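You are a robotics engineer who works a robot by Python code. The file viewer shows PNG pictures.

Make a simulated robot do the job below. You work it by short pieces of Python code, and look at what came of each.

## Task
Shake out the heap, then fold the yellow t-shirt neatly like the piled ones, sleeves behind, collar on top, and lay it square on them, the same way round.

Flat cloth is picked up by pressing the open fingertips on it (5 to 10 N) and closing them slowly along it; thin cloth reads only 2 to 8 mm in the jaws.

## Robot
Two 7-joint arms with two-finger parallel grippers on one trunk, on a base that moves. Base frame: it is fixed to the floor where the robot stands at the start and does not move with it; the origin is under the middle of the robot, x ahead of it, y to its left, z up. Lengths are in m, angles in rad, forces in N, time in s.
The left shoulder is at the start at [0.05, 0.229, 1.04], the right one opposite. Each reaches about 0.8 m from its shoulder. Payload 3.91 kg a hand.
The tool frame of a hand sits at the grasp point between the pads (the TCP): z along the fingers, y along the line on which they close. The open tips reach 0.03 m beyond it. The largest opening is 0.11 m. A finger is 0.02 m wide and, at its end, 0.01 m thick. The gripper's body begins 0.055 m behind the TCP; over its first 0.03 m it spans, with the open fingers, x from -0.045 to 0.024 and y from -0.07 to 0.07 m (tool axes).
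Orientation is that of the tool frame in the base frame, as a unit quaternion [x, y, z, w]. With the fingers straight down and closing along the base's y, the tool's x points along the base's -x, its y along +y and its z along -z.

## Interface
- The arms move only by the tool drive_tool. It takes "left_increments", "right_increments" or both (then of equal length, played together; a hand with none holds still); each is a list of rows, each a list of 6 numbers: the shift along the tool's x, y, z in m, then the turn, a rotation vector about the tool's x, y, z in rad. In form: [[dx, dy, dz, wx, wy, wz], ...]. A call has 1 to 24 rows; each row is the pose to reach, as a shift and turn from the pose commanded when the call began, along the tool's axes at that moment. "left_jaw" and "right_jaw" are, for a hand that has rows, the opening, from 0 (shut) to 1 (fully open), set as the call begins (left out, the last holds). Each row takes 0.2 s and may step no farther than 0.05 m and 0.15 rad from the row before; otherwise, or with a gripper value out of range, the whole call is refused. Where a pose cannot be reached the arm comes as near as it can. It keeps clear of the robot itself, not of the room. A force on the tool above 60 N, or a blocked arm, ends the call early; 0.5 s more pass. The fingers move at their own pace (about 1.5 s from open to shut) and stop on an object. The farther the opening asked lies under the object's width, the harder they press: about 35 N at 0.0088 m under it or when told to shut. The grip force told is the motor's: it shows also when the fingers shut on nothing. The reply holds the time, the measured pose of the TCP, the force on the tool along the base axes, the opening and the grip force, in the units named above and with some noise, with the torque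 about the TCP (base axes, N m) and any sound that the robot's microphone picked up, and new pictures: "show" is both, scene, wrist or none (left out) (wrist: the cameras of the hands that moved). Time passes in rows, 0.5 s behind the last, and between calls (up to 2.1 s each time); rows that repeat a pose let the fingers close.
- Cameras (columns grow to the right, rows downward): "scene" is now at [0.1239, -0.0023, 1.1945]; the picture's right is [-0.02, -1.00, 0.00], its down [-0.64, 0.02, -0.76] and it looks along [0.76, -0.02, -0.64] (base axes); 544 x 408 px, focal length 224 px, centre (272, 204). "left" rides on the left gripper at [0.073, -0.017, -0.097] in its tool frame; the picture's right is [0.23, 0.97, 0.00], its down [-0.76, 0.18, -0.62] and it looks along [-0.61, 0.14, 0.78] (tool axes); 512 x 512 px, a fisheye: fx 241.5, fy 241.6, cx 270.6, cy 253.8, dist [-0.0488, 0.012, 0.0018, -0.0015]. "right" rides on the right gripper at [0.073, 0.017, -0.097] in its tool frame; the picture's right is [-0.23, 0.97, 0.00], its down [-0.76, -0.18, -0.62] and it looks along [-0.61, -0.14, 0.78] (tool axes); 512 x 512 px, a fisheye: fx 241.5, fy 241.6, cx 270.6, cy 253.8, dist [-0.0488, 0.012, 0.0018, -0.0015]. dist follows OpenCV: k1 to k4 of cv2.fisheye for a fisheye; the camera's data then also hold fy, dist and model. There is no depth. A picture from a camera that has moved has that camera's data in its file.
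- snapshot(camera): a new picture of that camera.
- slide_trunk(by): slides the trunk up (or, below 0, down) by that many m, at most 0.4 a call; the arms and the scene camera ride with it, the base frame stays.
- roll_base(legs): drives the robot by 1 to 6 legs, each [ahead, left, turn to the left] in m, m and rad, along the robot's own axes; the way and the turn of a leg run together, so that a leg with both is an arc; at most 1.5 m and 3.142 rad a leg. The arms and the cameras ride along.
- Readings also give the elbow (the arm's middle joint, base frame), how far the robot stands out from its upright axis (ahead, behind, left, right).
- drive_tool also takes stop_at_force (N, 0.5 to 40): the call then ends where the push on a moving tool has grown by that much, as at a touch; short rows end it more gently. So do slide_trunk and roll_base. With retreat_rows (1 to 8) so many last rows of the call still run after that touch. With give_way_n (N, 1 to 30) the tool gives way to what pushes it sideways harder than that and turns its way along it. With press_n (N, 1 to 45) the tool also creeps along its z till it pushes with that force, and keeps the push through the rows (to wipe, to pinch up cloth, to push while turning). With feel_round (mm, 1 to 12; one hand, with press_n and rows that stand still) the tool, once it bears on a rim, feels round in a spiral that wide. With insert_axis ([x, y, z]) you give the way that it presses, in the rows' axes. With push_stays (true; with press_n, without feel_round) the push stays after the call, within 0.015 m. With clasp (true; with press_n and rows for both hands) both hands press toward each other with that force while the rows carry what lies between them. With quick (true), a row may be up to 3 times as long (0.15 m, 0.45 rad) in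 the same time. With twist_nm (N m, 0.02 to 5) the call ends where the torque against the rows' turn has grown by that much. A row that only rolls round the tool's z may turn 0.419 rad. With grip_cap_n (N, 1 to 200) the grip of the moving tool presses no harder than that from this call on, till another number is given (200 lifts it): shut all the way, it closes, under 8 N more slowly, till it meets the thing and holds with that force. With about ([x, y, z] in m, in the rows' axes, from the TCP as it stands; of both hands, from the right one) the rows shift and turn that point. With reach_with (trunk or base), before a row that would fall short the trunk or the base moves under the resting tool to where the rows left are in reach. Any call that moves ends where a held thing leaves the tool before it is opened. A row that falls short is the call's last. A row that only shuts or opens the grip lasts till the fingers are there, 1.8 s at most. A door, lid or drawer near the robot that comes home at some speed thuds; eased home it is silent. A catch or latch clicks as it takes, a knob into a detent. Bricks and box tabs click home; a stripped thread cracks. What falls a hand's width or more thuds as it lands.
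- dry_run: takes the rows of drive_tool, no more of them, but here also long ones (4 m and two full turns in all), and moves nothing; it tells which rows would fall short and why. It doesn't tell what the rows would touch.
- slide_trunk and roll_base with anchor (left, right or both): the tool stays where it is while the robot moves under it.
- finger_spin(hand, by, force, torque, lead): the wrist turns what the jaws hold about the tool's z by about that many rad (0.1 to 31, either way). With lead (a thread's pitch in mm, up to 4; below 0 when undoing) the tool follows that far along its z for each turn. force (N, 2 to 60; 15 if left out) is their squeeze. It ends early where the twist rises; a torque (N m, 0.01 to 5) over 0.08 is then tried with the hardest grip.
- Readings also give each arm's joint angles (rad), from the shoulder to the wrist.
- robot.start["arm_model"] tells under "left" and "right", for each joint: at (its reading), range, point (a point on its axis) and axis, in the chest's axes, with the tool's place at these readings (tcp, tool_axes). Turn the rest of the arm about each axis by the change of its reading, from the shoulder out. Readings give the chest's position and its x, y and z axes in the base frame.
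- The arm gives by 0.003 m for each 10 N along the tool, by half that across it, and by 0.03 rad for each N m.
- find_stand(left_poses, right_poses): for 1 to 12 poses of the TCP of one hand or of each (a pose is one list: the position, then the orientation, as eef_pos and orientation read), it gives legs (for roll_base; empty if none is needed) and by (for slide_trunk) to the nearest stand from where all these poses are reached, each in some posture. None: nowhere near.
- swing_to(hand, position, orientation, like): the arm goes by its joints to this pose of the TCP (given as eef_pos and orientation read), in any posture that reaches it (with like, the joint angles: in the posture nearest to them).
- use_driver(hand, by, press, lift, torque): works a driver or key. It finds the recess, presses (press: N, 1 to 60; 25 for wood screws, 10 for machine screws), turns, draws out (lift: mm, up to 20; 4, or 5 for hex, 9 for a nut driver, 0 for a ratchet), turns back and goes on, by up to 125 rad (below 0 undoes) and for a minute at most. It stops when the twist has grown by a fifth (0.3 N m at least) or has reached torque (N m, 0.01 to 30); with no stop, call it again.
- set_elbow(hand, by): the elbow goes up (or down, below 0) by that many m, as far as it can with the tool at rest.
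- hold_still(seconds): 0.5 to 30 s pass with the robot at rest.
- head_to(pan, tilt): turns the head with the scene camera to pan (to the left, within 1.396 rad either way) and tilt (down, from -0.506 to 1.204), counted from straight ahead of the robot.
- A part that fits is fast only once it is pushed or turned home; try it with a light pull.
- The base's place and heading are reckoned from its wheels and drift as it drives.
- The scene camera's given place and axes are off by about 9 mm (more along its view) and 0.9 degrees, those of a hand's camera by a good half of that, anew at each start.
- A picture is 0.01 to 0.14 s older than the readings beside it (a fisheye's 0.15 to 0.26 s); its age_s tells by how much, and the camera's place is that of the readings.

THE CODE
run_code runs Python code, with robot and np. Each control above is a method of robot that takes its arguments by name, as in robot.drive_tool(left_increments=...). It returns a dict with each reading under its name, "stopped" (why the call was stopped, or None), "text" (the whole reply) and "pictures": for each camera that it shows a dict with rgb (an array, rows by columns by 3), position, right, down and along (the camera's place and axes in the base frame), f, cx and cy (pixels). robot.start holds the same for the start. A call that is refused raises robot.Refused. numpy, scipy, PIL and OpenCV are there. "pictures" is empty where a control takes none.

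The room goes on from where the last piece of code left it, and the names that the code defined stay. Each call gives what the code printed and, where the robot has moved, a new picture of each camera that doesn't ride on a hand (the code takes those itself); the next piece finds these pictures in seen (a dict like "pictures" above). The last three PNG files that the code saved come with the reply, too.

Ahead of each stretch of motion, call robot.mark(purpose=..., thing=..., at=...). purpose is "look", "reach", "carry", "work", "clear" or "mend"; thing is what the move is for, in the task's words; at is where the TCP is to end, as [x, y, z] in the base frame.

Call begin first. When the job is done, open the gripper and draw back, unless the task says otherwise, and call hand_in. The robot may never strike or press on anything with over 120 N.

Request:
begin()

```text
The code runs in /workdir/runs/start0.
clock: 0.0
left_eef_pos: [0.4804, 0.0432, 1.0464]
left_orientation: [-0.002, 1.0, 0.003, -0.002]
left_force: [0.0, 0.0, 0.0]
left_wrist_torque: [0.0, 0.0, 0.0]
left_width: 0.11
left_gripper_force: 0.0
left_joint angles: [2.087, 0.258, -1.709, 1.304, -1.089, 1.709, -2.096]
left_elbow: [0.3161, 0.2889, 1.188]
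right_eef_pos: [0.3306, -0.3178, 1.0623]
right_orientation: [0.001, 1.0, 0.004, 0.004]
right_force: [0.0, 0.0, 0.0]
right_wrist_torque: [0.0, 0.0, 0.0]
right_width: 0.11
right_gripper_force: 0.1
right_joint angles: [-0.07, 2.149, 0.499, 2.007, -0.876, 1.637, -2.505]
right_elbow: [0.0801, -0.4839, 1.216]
trunk travel left (down, up): [-0.26, 0.243]
robot x, y, heading: [-0.0016, -0.0036, 0.001]
stands out: [0.52, 0.3, 0.36, 0.56]
chest position: [-0.0, -0.0, 1.0404]
chest axes: [[1.0, 0.0, 0.0], [0.0, 1.0, 0.0], [0.0, 0.0, 1.0]]
head pan, tilt: [-0.024, 0.702]
at 0 s; pictures: scene
```

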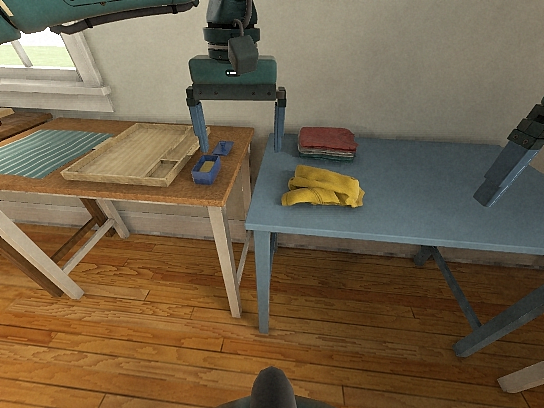

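```python
import numpy as np, json
from PIL import Image
print(robot.start.keys())
for k,v in robot.start.items():
    if k not in('pictures','text'): print(k, v)
def save(p,name,scale=1,crop=None):
    im=Image.fromarray(np.asarray(p['rgb']).astype(np.uint8))
    if crop: im=im.crop(crop)
    if scale!=1: im=im.resize((int(im.width*scale),int(im.height*scale)),Image.LANCZOS)
    im.save(name)
S={}
for c in ['scene','left','right']:
    r=robot.snapshot(camera=c)
    p=r['pictures'][c]; S[c]=p
    print(c,{k:v for k,v in p.items() if k!='rgb'})
save(S['scene'],'scene.png',2.5); save(S['left'],'left.png',2); save(S['right'],'right.png',2)
print(dir(robot))
```

```text
dict_keys(['stopped', 'text', 'clock', 'left_eef_pos', 'left_orientation', 'left_force', 'left_wrist_torque', 'left_width', 'left_gripper_force', 'left_joint angles', 'left_elbow', 'right_eef_pos', 'right_orientation', 'right_force', 'right_wrist_torque', 'right_width', 'right_gripper_force', 'right_joint angles', 'right_elbow', 'trunk travel left (down, up)', 'robot x, y, heading', 'stands out', 'chest position', 'chest axes', 'head pan, tilt', 'pictures', 'arm_model'])
stopped None
clock 0.0
left_eef_pos [0.4804, 0.0432, 1.0464]
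left_orientation [-0.002, 1.0, 0.003, -0.002]
left_force [0.0, 0.0, 0.0]
left_wrist_torque [0.0, 0.0, 0.0]
left_width 0.11
left_gripper_force 0.0
left_joint angles [2.087, 0.258, -1.709, 1.304, -1.089, 1.709, -2.096]
left_elbow [0.3161, 0.2889, 1.188]
right_eef_pos [0.3306, -0.3178, 1.0623]
right_orientation [0.001, 1.0, 0.004, 0.004]
right_force [0.0, 0.0, 0.0]
right_wrist_torque [0.0, 0.0, 0.0]
right_width 0.11
right_gripper_force 0.1
right_joint angles [-0.07, 2.149, 0.499, 2.007, -0.876, 1.637, -2.505]
right_elbow [0.0801, -0.4839, 1.216]
trunk travel left (down, up) [-0.26, 0.243]
robot x, y, heading [-0.0016, -0.0036, 0.001]
stands out [0.52, 0.3, 0.36, 0.56]
chest position [-0.0, -0.0, 1.0404]
chest axes [[1.0, 0.0, 0.0], [0.0, 1.0, 0.0], [0.0, 0.0, 1.0]]
head pan, tilt [-0.024, 0.702]
arm_model {'left': {'at': [2.08672, 0.25813, -1.70955, 1.30428, -1.08926, 1.70903, -2.09544], 'range': [[-1.15192, 2.96706], [-0.40143, 2.56563], [-2.56563, 2.56563], [0.03491, 2.51327], [-2.86234, 2.86234], [-2.00713, 2.00713], [-3.00197, 3.00197]], 'point': [[0.05, 0.1646, 0.0], [0.05, 0.229, 0.0], [0.1282, 0.2527, 0.0444], [0.3165, 0.289, 0.148], [0.3791, 0.2167, 0.1696], [0.481, 0.042, 0.1961], [0.4808, 0.0423, 0.1411]], 'axis': [[0.0, -1.0, 0.0], [-0.4934, 0.0, 0.8698], [-0.841, -0.2552, -0.477], [0.4579, 0.1337, -0.8789], [-0.4994, 0.8566, -0.1299], [0.8639, 0.5037, -0.0003], [0.0042, -0.0067, 1.0]], 'slides': [False, False, False, False, False, False, False], 'tcp': [0.4802, 0.0432, 0.0061], 'tool_axes': [[-1.0, -0.0033, 0.0042], [-0.0032, 1.0, 0.0067], [-0.0042, 0.0067, -1.0]]}, 'right': {'at': [-0.06912, 2.14798, 0.49986, 2.00678, -0.87668, 1.63764, -2.5049], 'range': [[-1.15192, 2.96706], [-0.40143, 2.56563], [-2.56563, 2.56563], [0.03491, 2.51327], [-2.86234, 2.86234], [-2.00713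, 2.00713], [-3.00197, 3.00197]], 'point': [[0.05, -0.1646, 0.0], [0.05, -0.229, 0.0], [0.0535, -0.3069, 0.0506], [0.0797, -0.4835, 0.1756], [0.1651, -0.4398, 0.1958], [0.3289, -0.3192, 0.2118], [0.3294, -0.3188, 0.1568]], 'axis': [[0.0, -1.0, 0.0], [-0.9976, 0.0, 0.0691], [0.0377, -0.838, 0.5444], [-0.4274, 0.4789, 0.7668], [0.8029, 0.591, 0.0784], [-0.5929, 0.8053, 0.001], [0.0088, 0.0077, -0.9999]], 'slides': [False, False, False, False, False, False, False], 'tcp': [0.3306, -0.3178, 0.0218], 'tool_axes': [[-1.0, 0.0022, -0.0088], [0.0021, 1.0, 0.0077], [0.0088, 0.0077, -0.9999]]}}
scene {'position': array([ 0.1239, -0.0023,  1.1945]), 'right': array([-0.0241, -0.9997,  0.    ]), 'down': array([-0.6447,  0.0155, -0.7643]), 'along': array([ 0.764 , -0.0184, -0.6449]), 'f': 224.1, 'cx': 272.0, 'cy': 204.0, 'age_s': 0.021}
left {'position': array([0.4075, 0.0264, 1.1434]), 'right': array([-0.2309,  0.973 ,  0.0078]), 'down': array([0.7634, 0.1762, 0.6214]), 'along': array([ 0.6031,  0.1494, -0.7835]), 'f': 241.5, 'cx': 270.6, 'cy': 253.8, 'fy': 241.6, 'dist': array([-0.0488,  0.012 ,  0.0018, -0.0015]), 'model': 'fisheye', 'age_s': 0.248}
right {'position': array([ 0.2566, -0.3004,  1.1584]), 'right': array([0.2288, 0.9734, 0.01  ]), 'down': array([ 0.7556, -0.184 ,  0.6287]), 'along': array([ 0.6138, -0.1363, -0.7777]), 'f': 241.5, 'cx': 270.6, 'cy': 253.8, 'fy': 241.6, 'dist': array([-0.0488,  0.012 ,  0.0018, -0.0015]), 'model': 'fisheye', 'age_s': 0.216}
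['Refused', '__class__', '__delattr__', '__dict__', '__dir__', '__doc__', '__eq__', '__firstlineno__', '__format__', '__ge__', '__getattr__', '__getattribute__', '__getstate__', '__gt__', '__hash__', '__init__', '__init_subclass__', '__le__', '__lt__', '__module__', '__ne__', '__new__', '__reduce__', '__reduce_ex__', '__repr__', '__setattr__', '__sizeof__', '__static_attributes__', '__str__', '__subclasshook__', '__weakref__', '_answer', '_n', 'start']
at 0 s; pictures: scene.png, left.png, right.png
```

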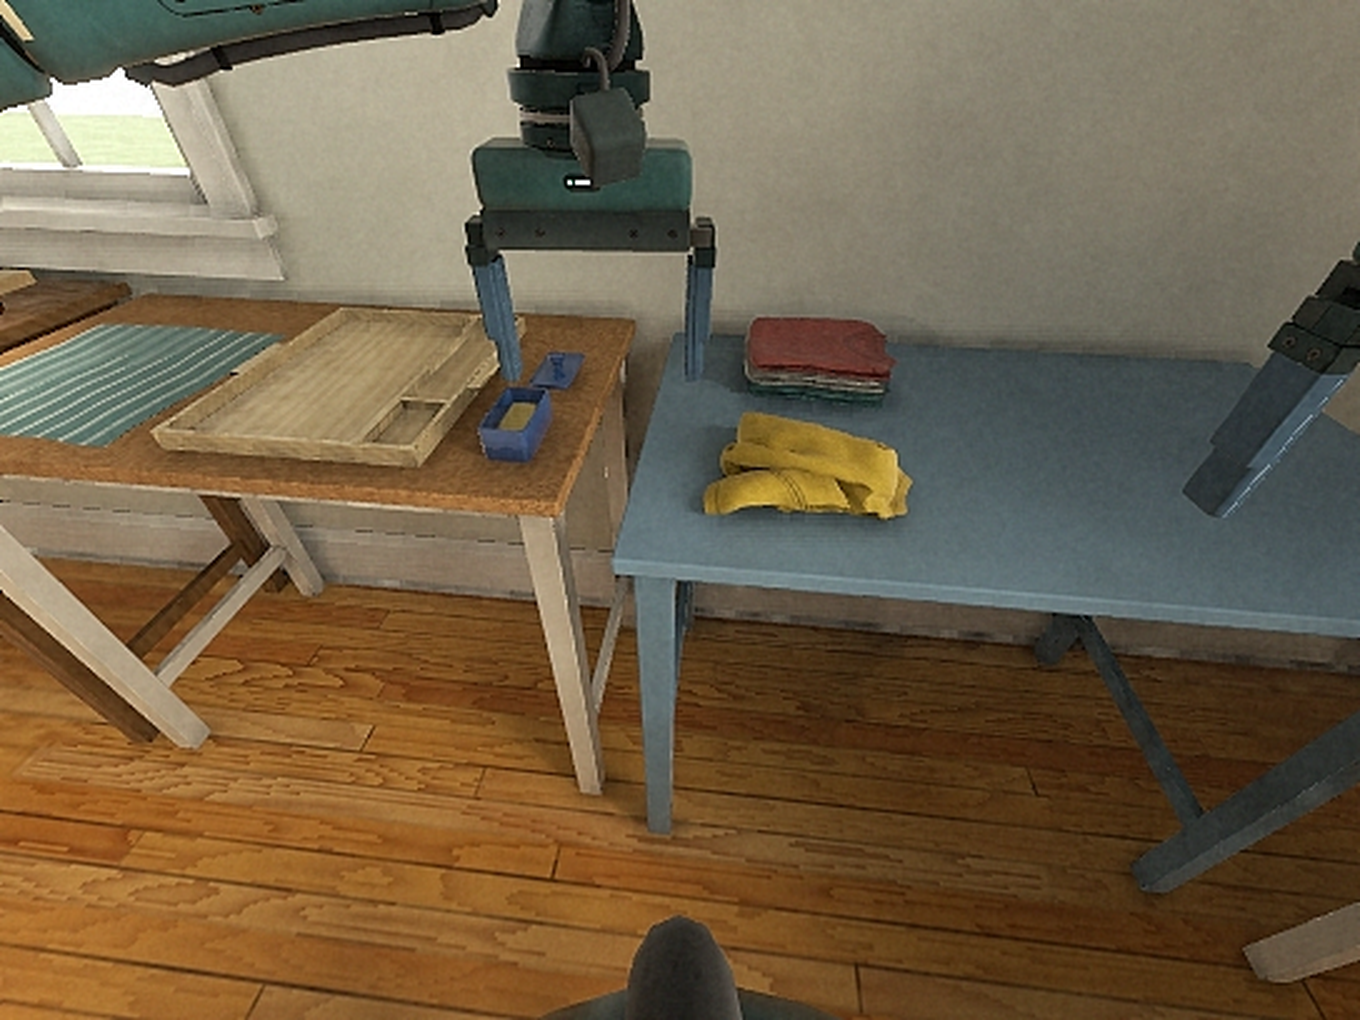

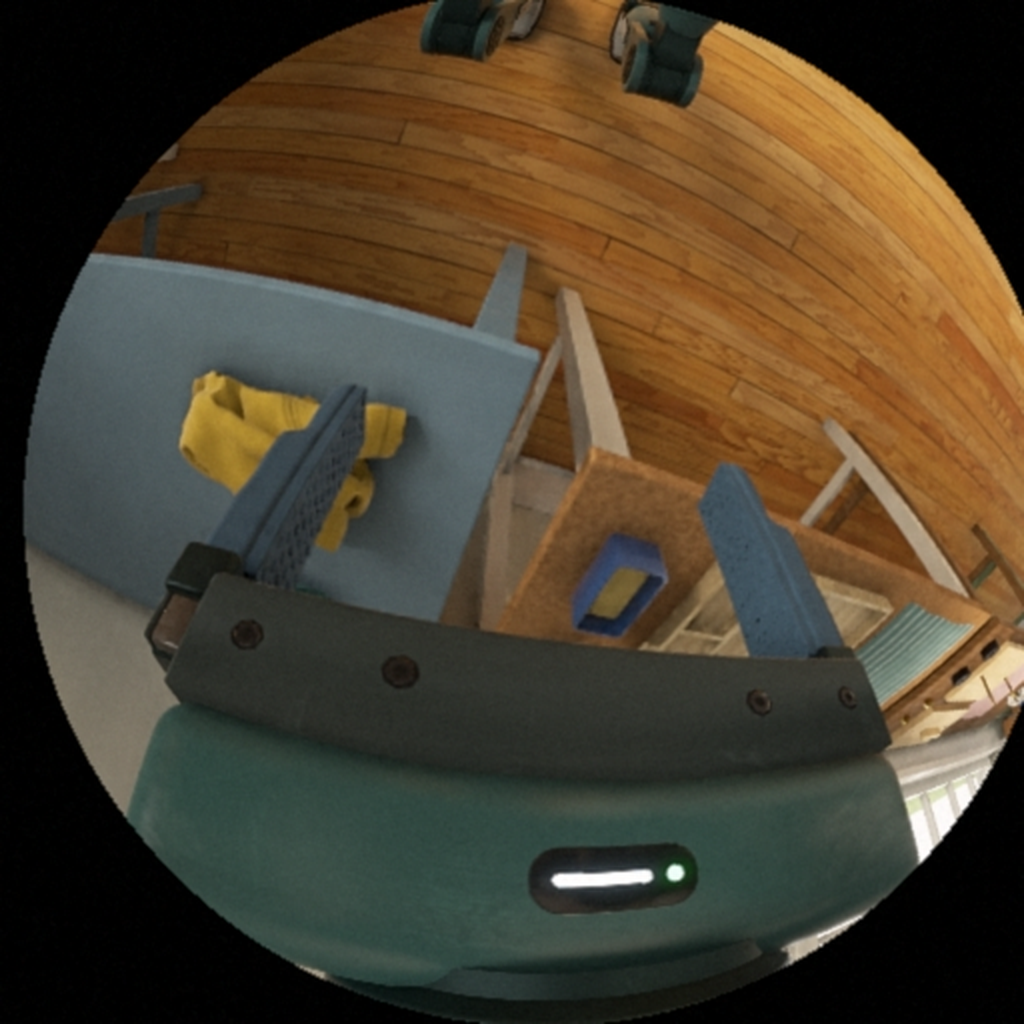

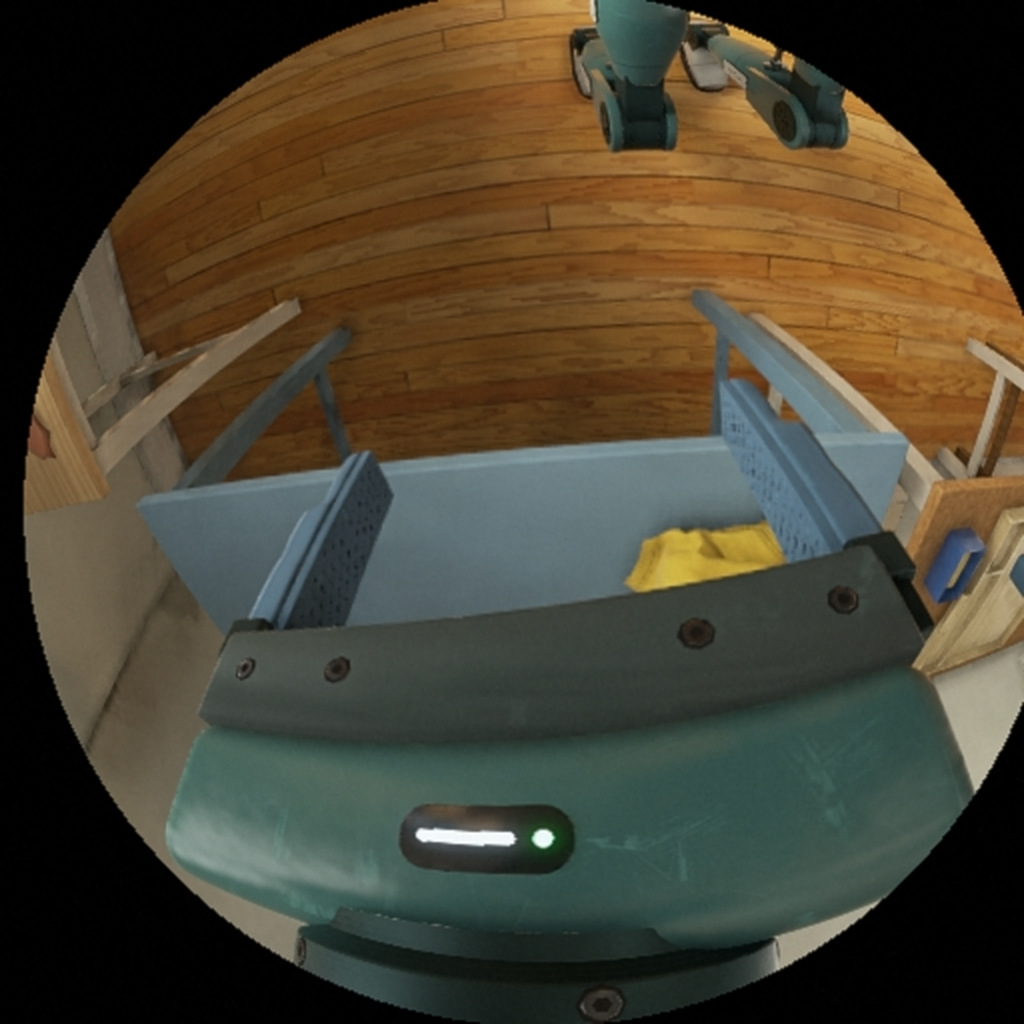

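```python
import cv2
from scipy.spatial.transform import Rotation as Rot
def ray(p,u,v):
    if p.get('model')=='fisheye':
        x=(u-p['cx'])/p['f']; y=(v-p['cy'])/p['fy']; rd=np.hypot(x,y); th=rd; k=p['dist']
        for _ in range(30):
            th=rd/(1+k[0]*th**2+k[1]*th**4+k[2]*th**6+k[3]*th**8)
        s=np.sin(th)/max(rd,1e-9); d=np.array([x*s,y*s,np.cos(th)])
    else:
        d=np.array([(u-p['cx'])/p['f'],(v-p['cy'])/p['f'],1.])
    w=d[0]*np.array(p['right'])+d[1]*np.array(p['down'])+d[2]*np.array(p['along'])
    return np.array(p['position']),w/np.linalg.norm(w)
def proj(p,P):
    P=np.asarray(P,float)-np.array(p['position'])
    x=P@np.array(p['right']);y=P@np.array(p['down']);z=P@np.array(p['along'])
    if p.get('model')=='fisheye':
        r=np.hypot(x,y); th=np.arctan2(r,z);k=p['dist']
        rd=th*(1+k[0]*th**2+k[1]*th**4+k[2]*th**6+k[3]*th**8)
        return np.stack([p['cx']+p['f']*x/np.maximum(r,1e-9)*rd,p['cy']+p['fy']*y/np.maximum(r,1e-9)*rd],-1)
    return np.stack([p['cx']+p['f']*x/z,p['cy']+p['f']*y/z],-1)
def onz(p,u,v,z):
    o,d=ray(p,u,v); return o+d*(z-o[2])/d[2]
def tri(*obs):
    A=np.zeros((3,3));b=np.zeros(3);R=[]
    for p,u,v in obs:
        o,d=ray(p,u,v);M=np.eye(3)-np.outer(d,d);A+=M;b+=M@o;R.append((M,o))
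    X=np.linalg.solve(A,b); return X,[round(float(np.linalg.norm(M@(X-o))),4) for M,o in R]
print(tri((S['scene'],246,224),(S['left'],269.5,176),(S['right'],453,217.5)))
print(tri((S['scene'],222.5,201),(S['left'],296,224.5),(S['right'],467,241)))
save(S['scene'],'a.png',8,(270,110,390,220))
save(S['left'],'b.png',6,(70,160,230,320))
```

```text
(array([0.53545272, 0.05574427, 0.78720821]), [0.0047, 0.0032, 0.0072])
(array([0.60686487, 0.12013679, 0.80093189]), [0.003, 0.0052, 0.0061])
at 0 s; pictures: a.png, b.png
```

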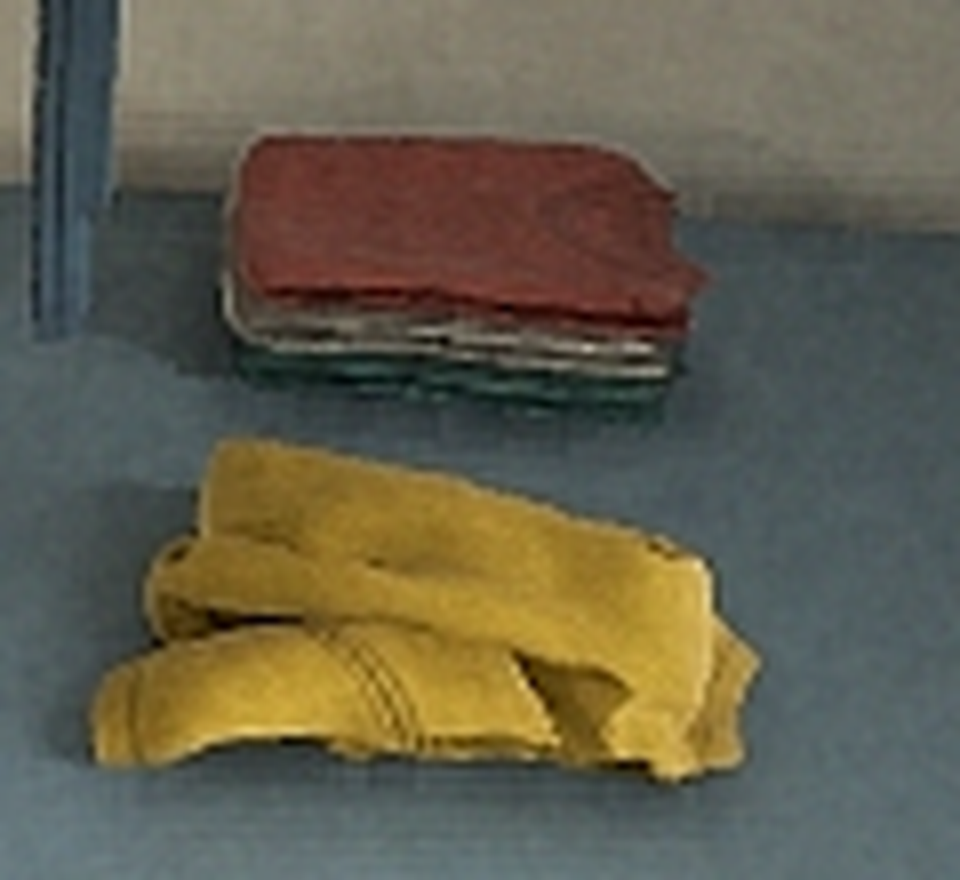

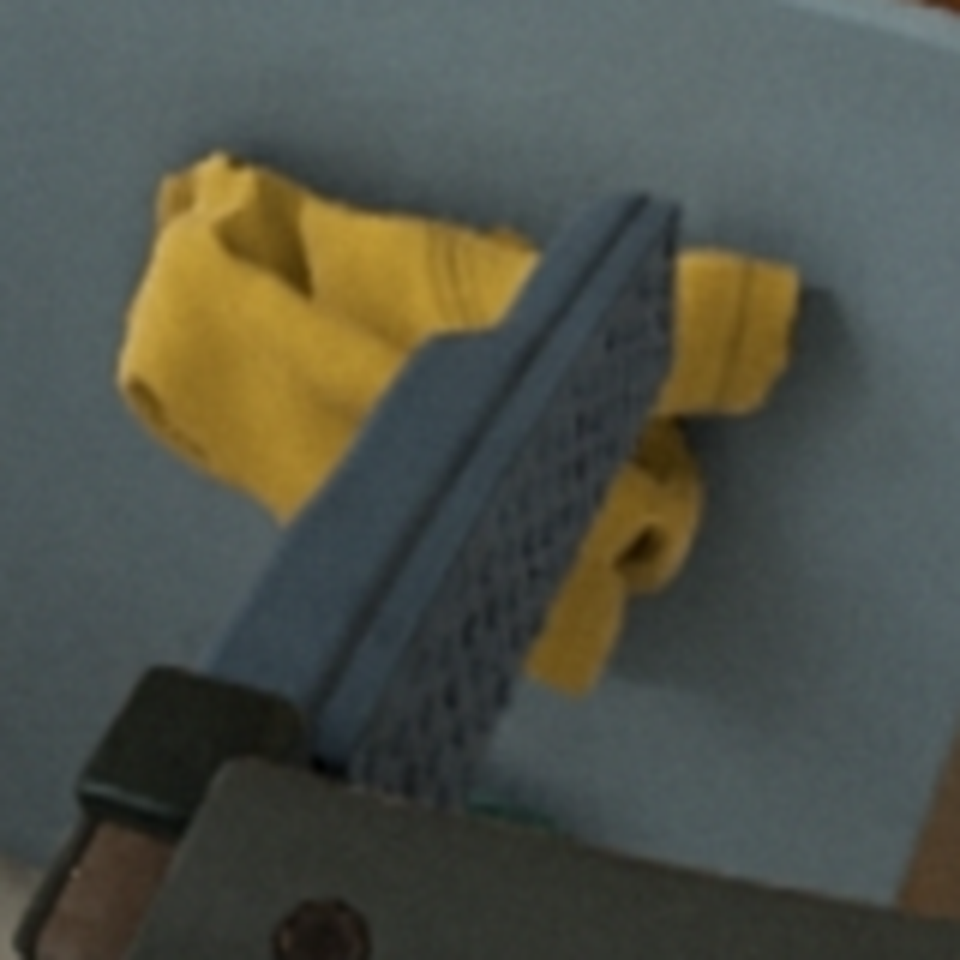

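```python
def topview(p,z,x0,x1,y0,y1,res=0.001,grid=0.05,name=None,interp=cv2.INTER_CUBIC):
    xs=np.arange(x1,x0,-res); ys=np.arange(y1,y0,-res)
    Y,X=np.meshgrid(ys,xs)
    P=np.stack([X,Y,np.full_like(X,z)],-1)
    uv=proj(p,P).astype(np.float32)
    im=cv2.remap(np.asarray(p['rgb']).astype(np.uint8),uv[...,0],uv[...,1],interp)
    im=np.ascontiguousarray(im)
    if grid:
        ov=im.copy()
        for x in np.arange(np.ceil(x0/grid)*grid,x1,grid):
            r=int(round((x1-x)/res)); cv2.line(ov,(0,r),(im.shape[1],r),(255,255,255),1)
        for y in np.arange(np.ceil(y0/grid)*grid,y1,grid):
            c=int(round((y1-y)/res)); cv2.line(ov,(c,0),(c,im.shape[0]),(255,255,255),1)
        im=cv2.addWeighted(im,0.8,ov,0.2,0)
        for x in np.arange(np.ceil(x0/grid)*grid,x1,grid):
            r=int(round((x1-x)/res)); cv2.putText(im,'%.2f'%x,(2,r-2),0,0.4,(255,255,255),1)
        for y in np.arange(np.ceil(y0/grid)*grid,y1,grid):
            c=int(round((y1-y)/res)); cv2.putText(im,'%.2f'%y,(c-15,12),0,0.35,(255,255,255),1)
    if name: Image.fromarray(im).save(name)
    return im
topview(S['scene'],0.785,0.3,1.15,-1.2,0.2,name='a.png')
topview(S['right'],0.785,0.3,1.15,-1.2,0.2,name='b.png')
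topview(S['left'],0.785,0.3,1.15,-1.2,0.2,name='c.png');
```

```text
at 0 s; pictures: a.png, b.png, c.png
```

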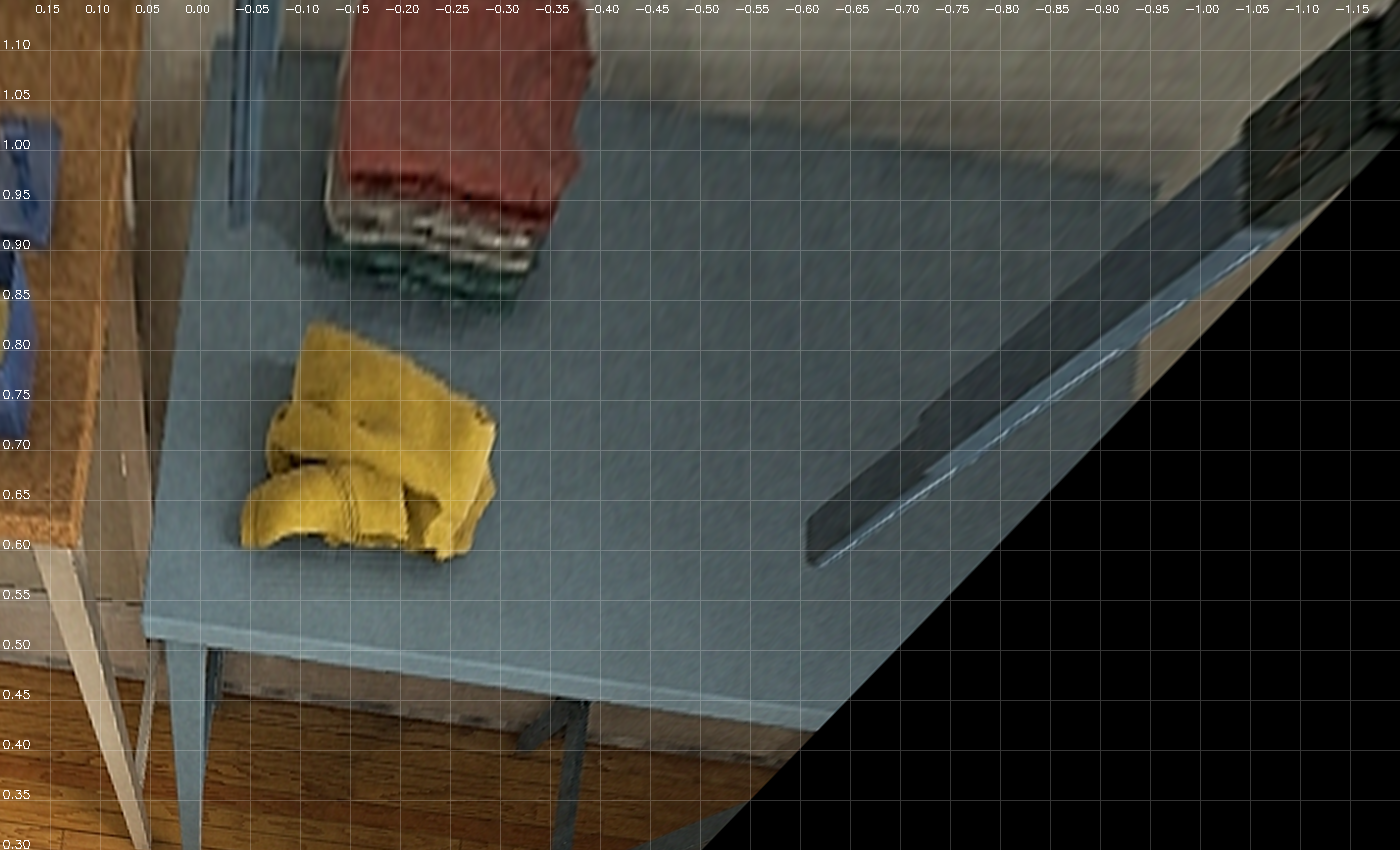

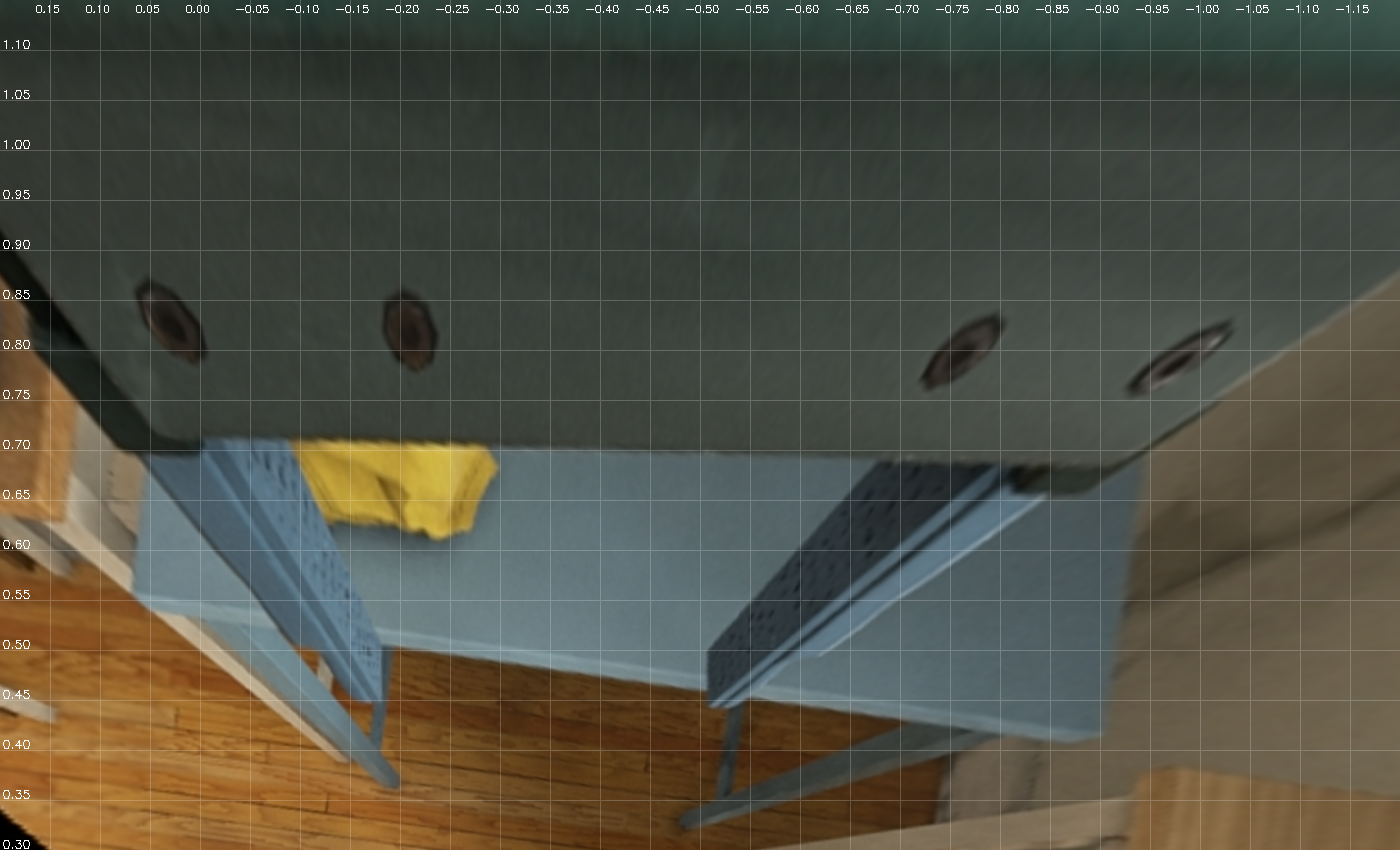

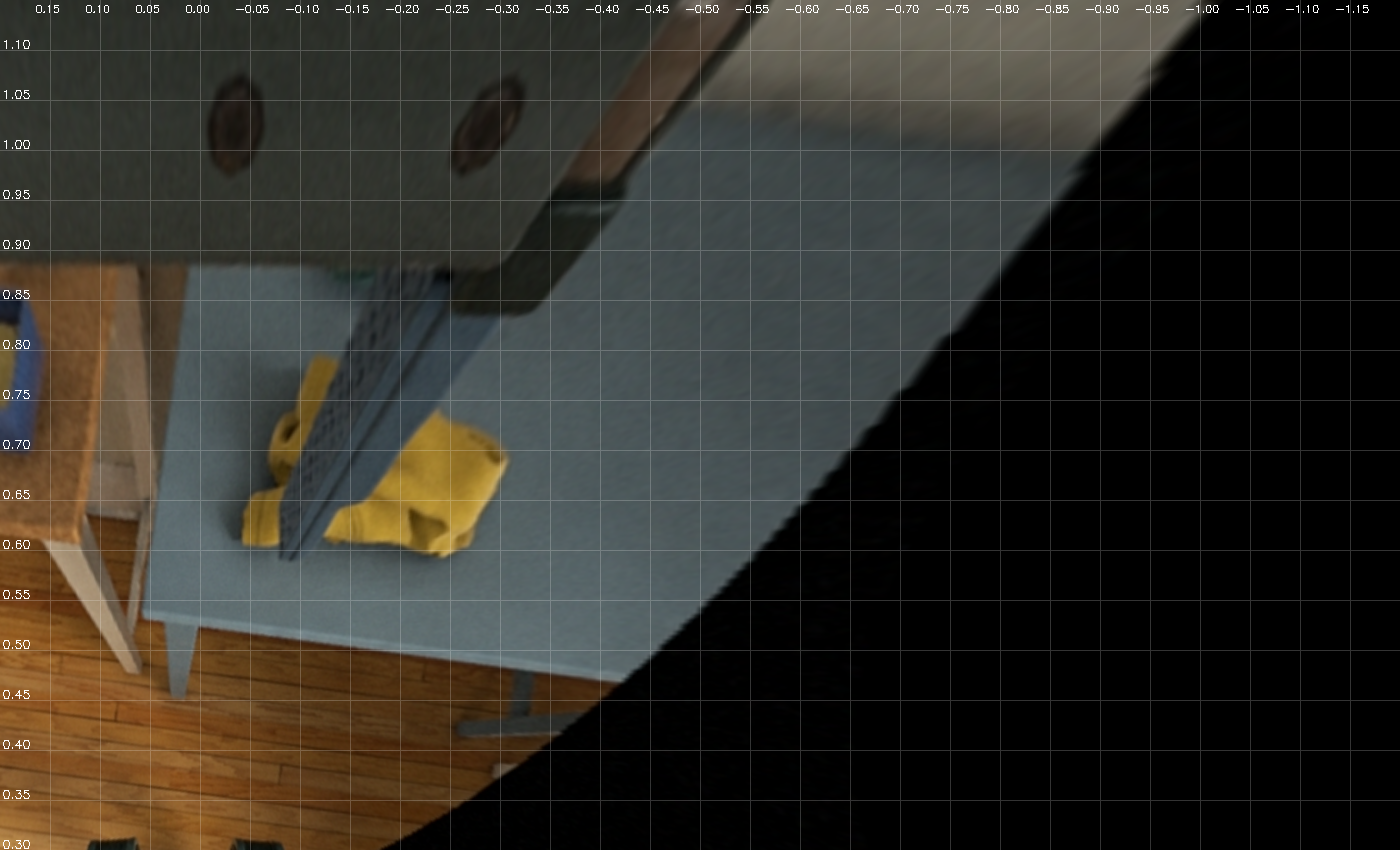

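```python
print('right knee',tri((S['left'],231,22),(S['right'],319,70)))
print('left knee',tri((S['left'],331,46),(S['right'],407,68)))
robot.mark(purpose='look',thing='the free part of the table',at=[0.3306,-0.3178,1.0623])
r=robot.head_to(pan=-0.75,tilt=0.75)
print(r['text'])
p=r['pictures']['scene']; S2=p
save(p,'a.png',2.2)
topview(p,0.785,-0.2,1.15,-1.5,0.2,res=0.0013,grid=0.1,name='b.png');
```

```text
right knee (array([ 0.20094127, -0.13551394,  0.43097019]), [0.0106, 0.0106])
left knee (array([0.20445242, 0.15346186, 0.43760474]), [0.0022, 0.0022])
clock: 1.5
left_eef_pos: [0.4804, 0.0432, 1.0464]
left_orientation: [-0.002, 1.0, 0.003, -0.002]
left_force: [0.0, 0.1, 0.0]
left_wrist_torque: [-0.01, 0.0, 0.0]
left_width: 0.11
left_gripper_force: 0.2
left_joint angles: [2.087, 0.258, -1.709, 1.304, -1.089, 1.709, -2.096]
left_elbow: [0.3161, 0.2889, 1.188]
right_eef_pos: [0.3306, -0.3178, 1.0623]
right_orientation: [0.001, 1.0, 0.004, 0.004]
right_force: [0.3, 0.0, 0.1]
right_wrist_torque: [0.0, 0.04, 0.0]
right_width: 0.11
right_gripper_force: 0.1
right_joint angles: [-0.07, 2.149, 0.499, 2.007, -0.876, 1.637, -2.505]
right_elbow: [0.0801, -0.4839, 1.216]
trunk travel left (down, up): [-0.26, 0.243]
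robot x, y, heading: [-0.0016, -0.0036, 0.001]
stands out: [0.52, 0.3, 0.36, 0.56]
chest position: [-0.0, -0.0, 1.0404]
chest axes: [[1.0, 0.0, 0.0], [0.0, 1.0, 0.0], [0.0, 0.0, 1.0]]
head pan, tilt: [-0.749, 0.749]
at 1 s; pictures: scene, a.png, b.png
```

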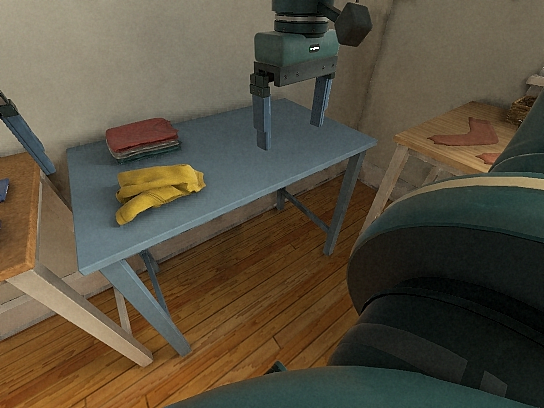

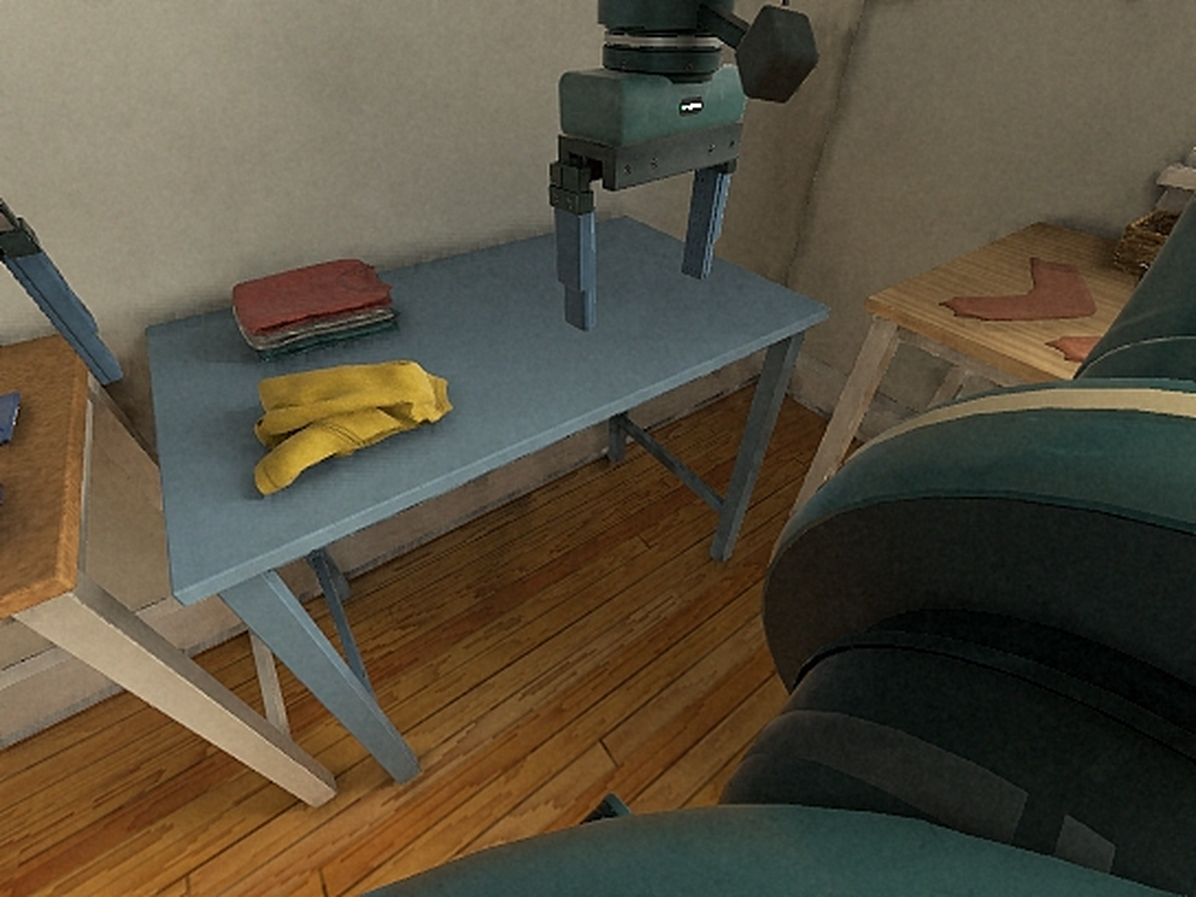

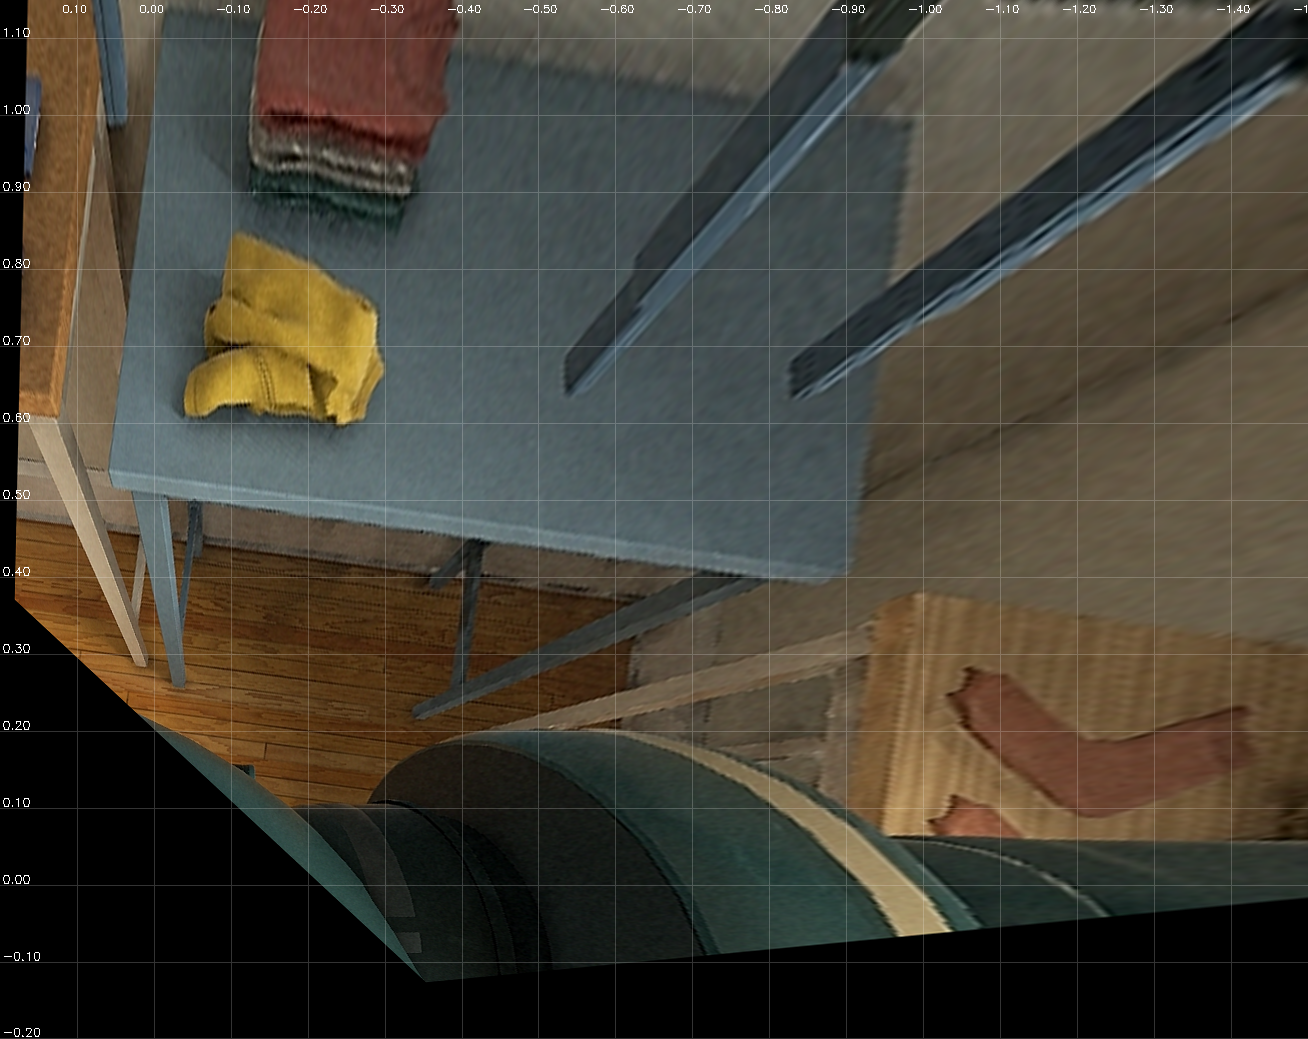

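```python
robot.mark(purpose='reach',thing='the yellow t-shirt heap',at=[0.72,-0.43,1.2])
r=robot.roll_base(legs=[[0.262,-0.385,-0.136]])
print(r['stopped'],r['robot x, y, heading'])
r=robot.slide_trunk(by=0.14)
r=robot.head_to(pan=0.25,tilt=0.95)
print(r['text'])
last=r
p=r['pictures']['scene']
save(p,'a.png',2.2)
```

```text
None [0.223, -0.4012, -0.14]
clock: 9.4
left_eef_pos: [0.7068, -0.4275, 1.1865]
left_orientation: [0.072, 0.997, 0.004, -0.001]
left_force: [0.1, 0.1, -0.1]
left_wrist_torque: [-0.01, 0.01, 0.0]
left_width: 0.11
left_gripper_force: 0.1
left_joint angles: [2.084, 0.258, -1.709, 1.306, -1.091, 1.709, -2.094]
left_elbow: [0.581, -0.16, 1.3279]
right_eef_pos: [0.5054, -0.7624, 1.2027]
right_orientation: [0.075, 0.997, 0.003, 0.005]
right_force: [-0.5, -0.1, 0.0]
right_wrist_torque: [0.0, -0.06, 0.0]
right_width: 0.11
right_gripper_force: 0.0
right_joint angles: [-0.07, 2.145, 0.503, 2.009, -0.878, 1.639, -2.503]
right_elbow: [0.2331, -0.8901, 1.3561]
trunk travel left (down, up): [-0.4, 0.103]
robot x, y, heading: [0.223, -0.4012, -0.14]
stands out: [0.52, 0.3, 0.36, 0.56]
chest position: [0.2254, -0.3996, 1.181]
chest axes: [[0.9892, -0.1467, 0.0], [0.1467, 0.9892, 0.0], [0.0, 0.0, 1.0]]
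head pan, tilt: [0.248, 0.949]
at 9 s; pictures: scene, a.png
```

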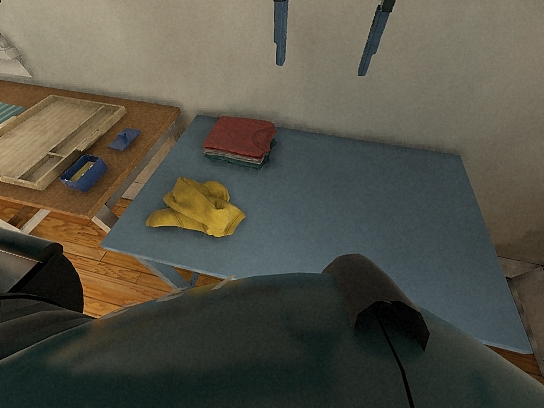

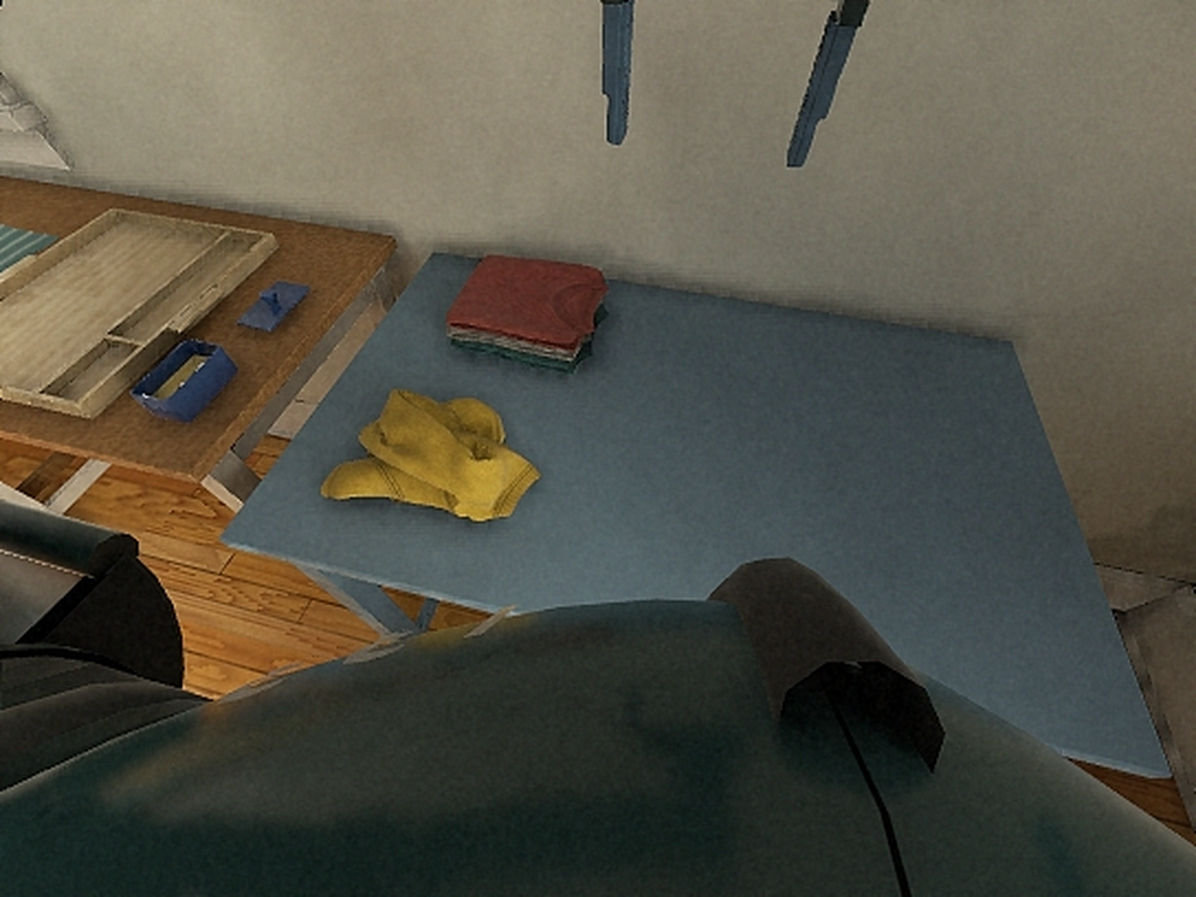

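```python
def snap(c,n=6):
    acc=None
    for i in range(n):
        r=robot.snapshot(camera=c); p=r['pictures'][c]
        a=np.asarray(p['rgb']).astype(float); acc=a if acc is None else acc+a
    p=dict(p); p['rgb']=acc/n
    return p
def enh(a,g=1.0,gam=0.8):
    return np.clip(255*(np.clip(a*g,0,255)/255)**gam,0,255)
def zoom(p,name,crop,scale,g=1.2,gam=0.85):
    q=dict(p); q['rgb']=enh(p['rgb'],g,gam); save(q,name,scale,crop)
A=snap('scene',8); AL=snap('left',4); AR=snap('right',4)
print({k:v for k,v in A.items() if k!='rgb'})
zoom(A,'a.png',(135,100,290,250),7,1.4)
for uv in [(100.5,245.5),(197,115),(460.5,155.5),(533,352)]:
    print(uv,onz(A,*uv,0.785))
zoom(AL,'b.png',(0,0,512,512),2)
zoom(AR,'c.png',(0,0,512,512),2)
print(robot.snapshot(camera='scene')['text'])
```

```text
{'position': array([ 0.334 , -0.396 ,  1.3133]), 'right': array([ 0.1006, -0.9949,  0.    ]), 'down': array([-0.8095, -0.0818, -0.5815]), 'along': array([ 0.5785,  0.0585, -0.8136]), 'f': 224.1, 'cx': 272.0, 'cy': 204.0, 'age_s': 0.013}
(100.5, 245.5) [0.53562374 0.06546412 0.785     ]
(197, 115) [ 1.11949481 -0.01160197  0.785     ]
(460.5, 155.5) [ 0.97795421 -0.98029719  0.785     ]
(533, 352) [ 0.40504459 -0.90515861  0.785     ]
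taken
at 9 s; pictures: a.png, b.png, c.png
```

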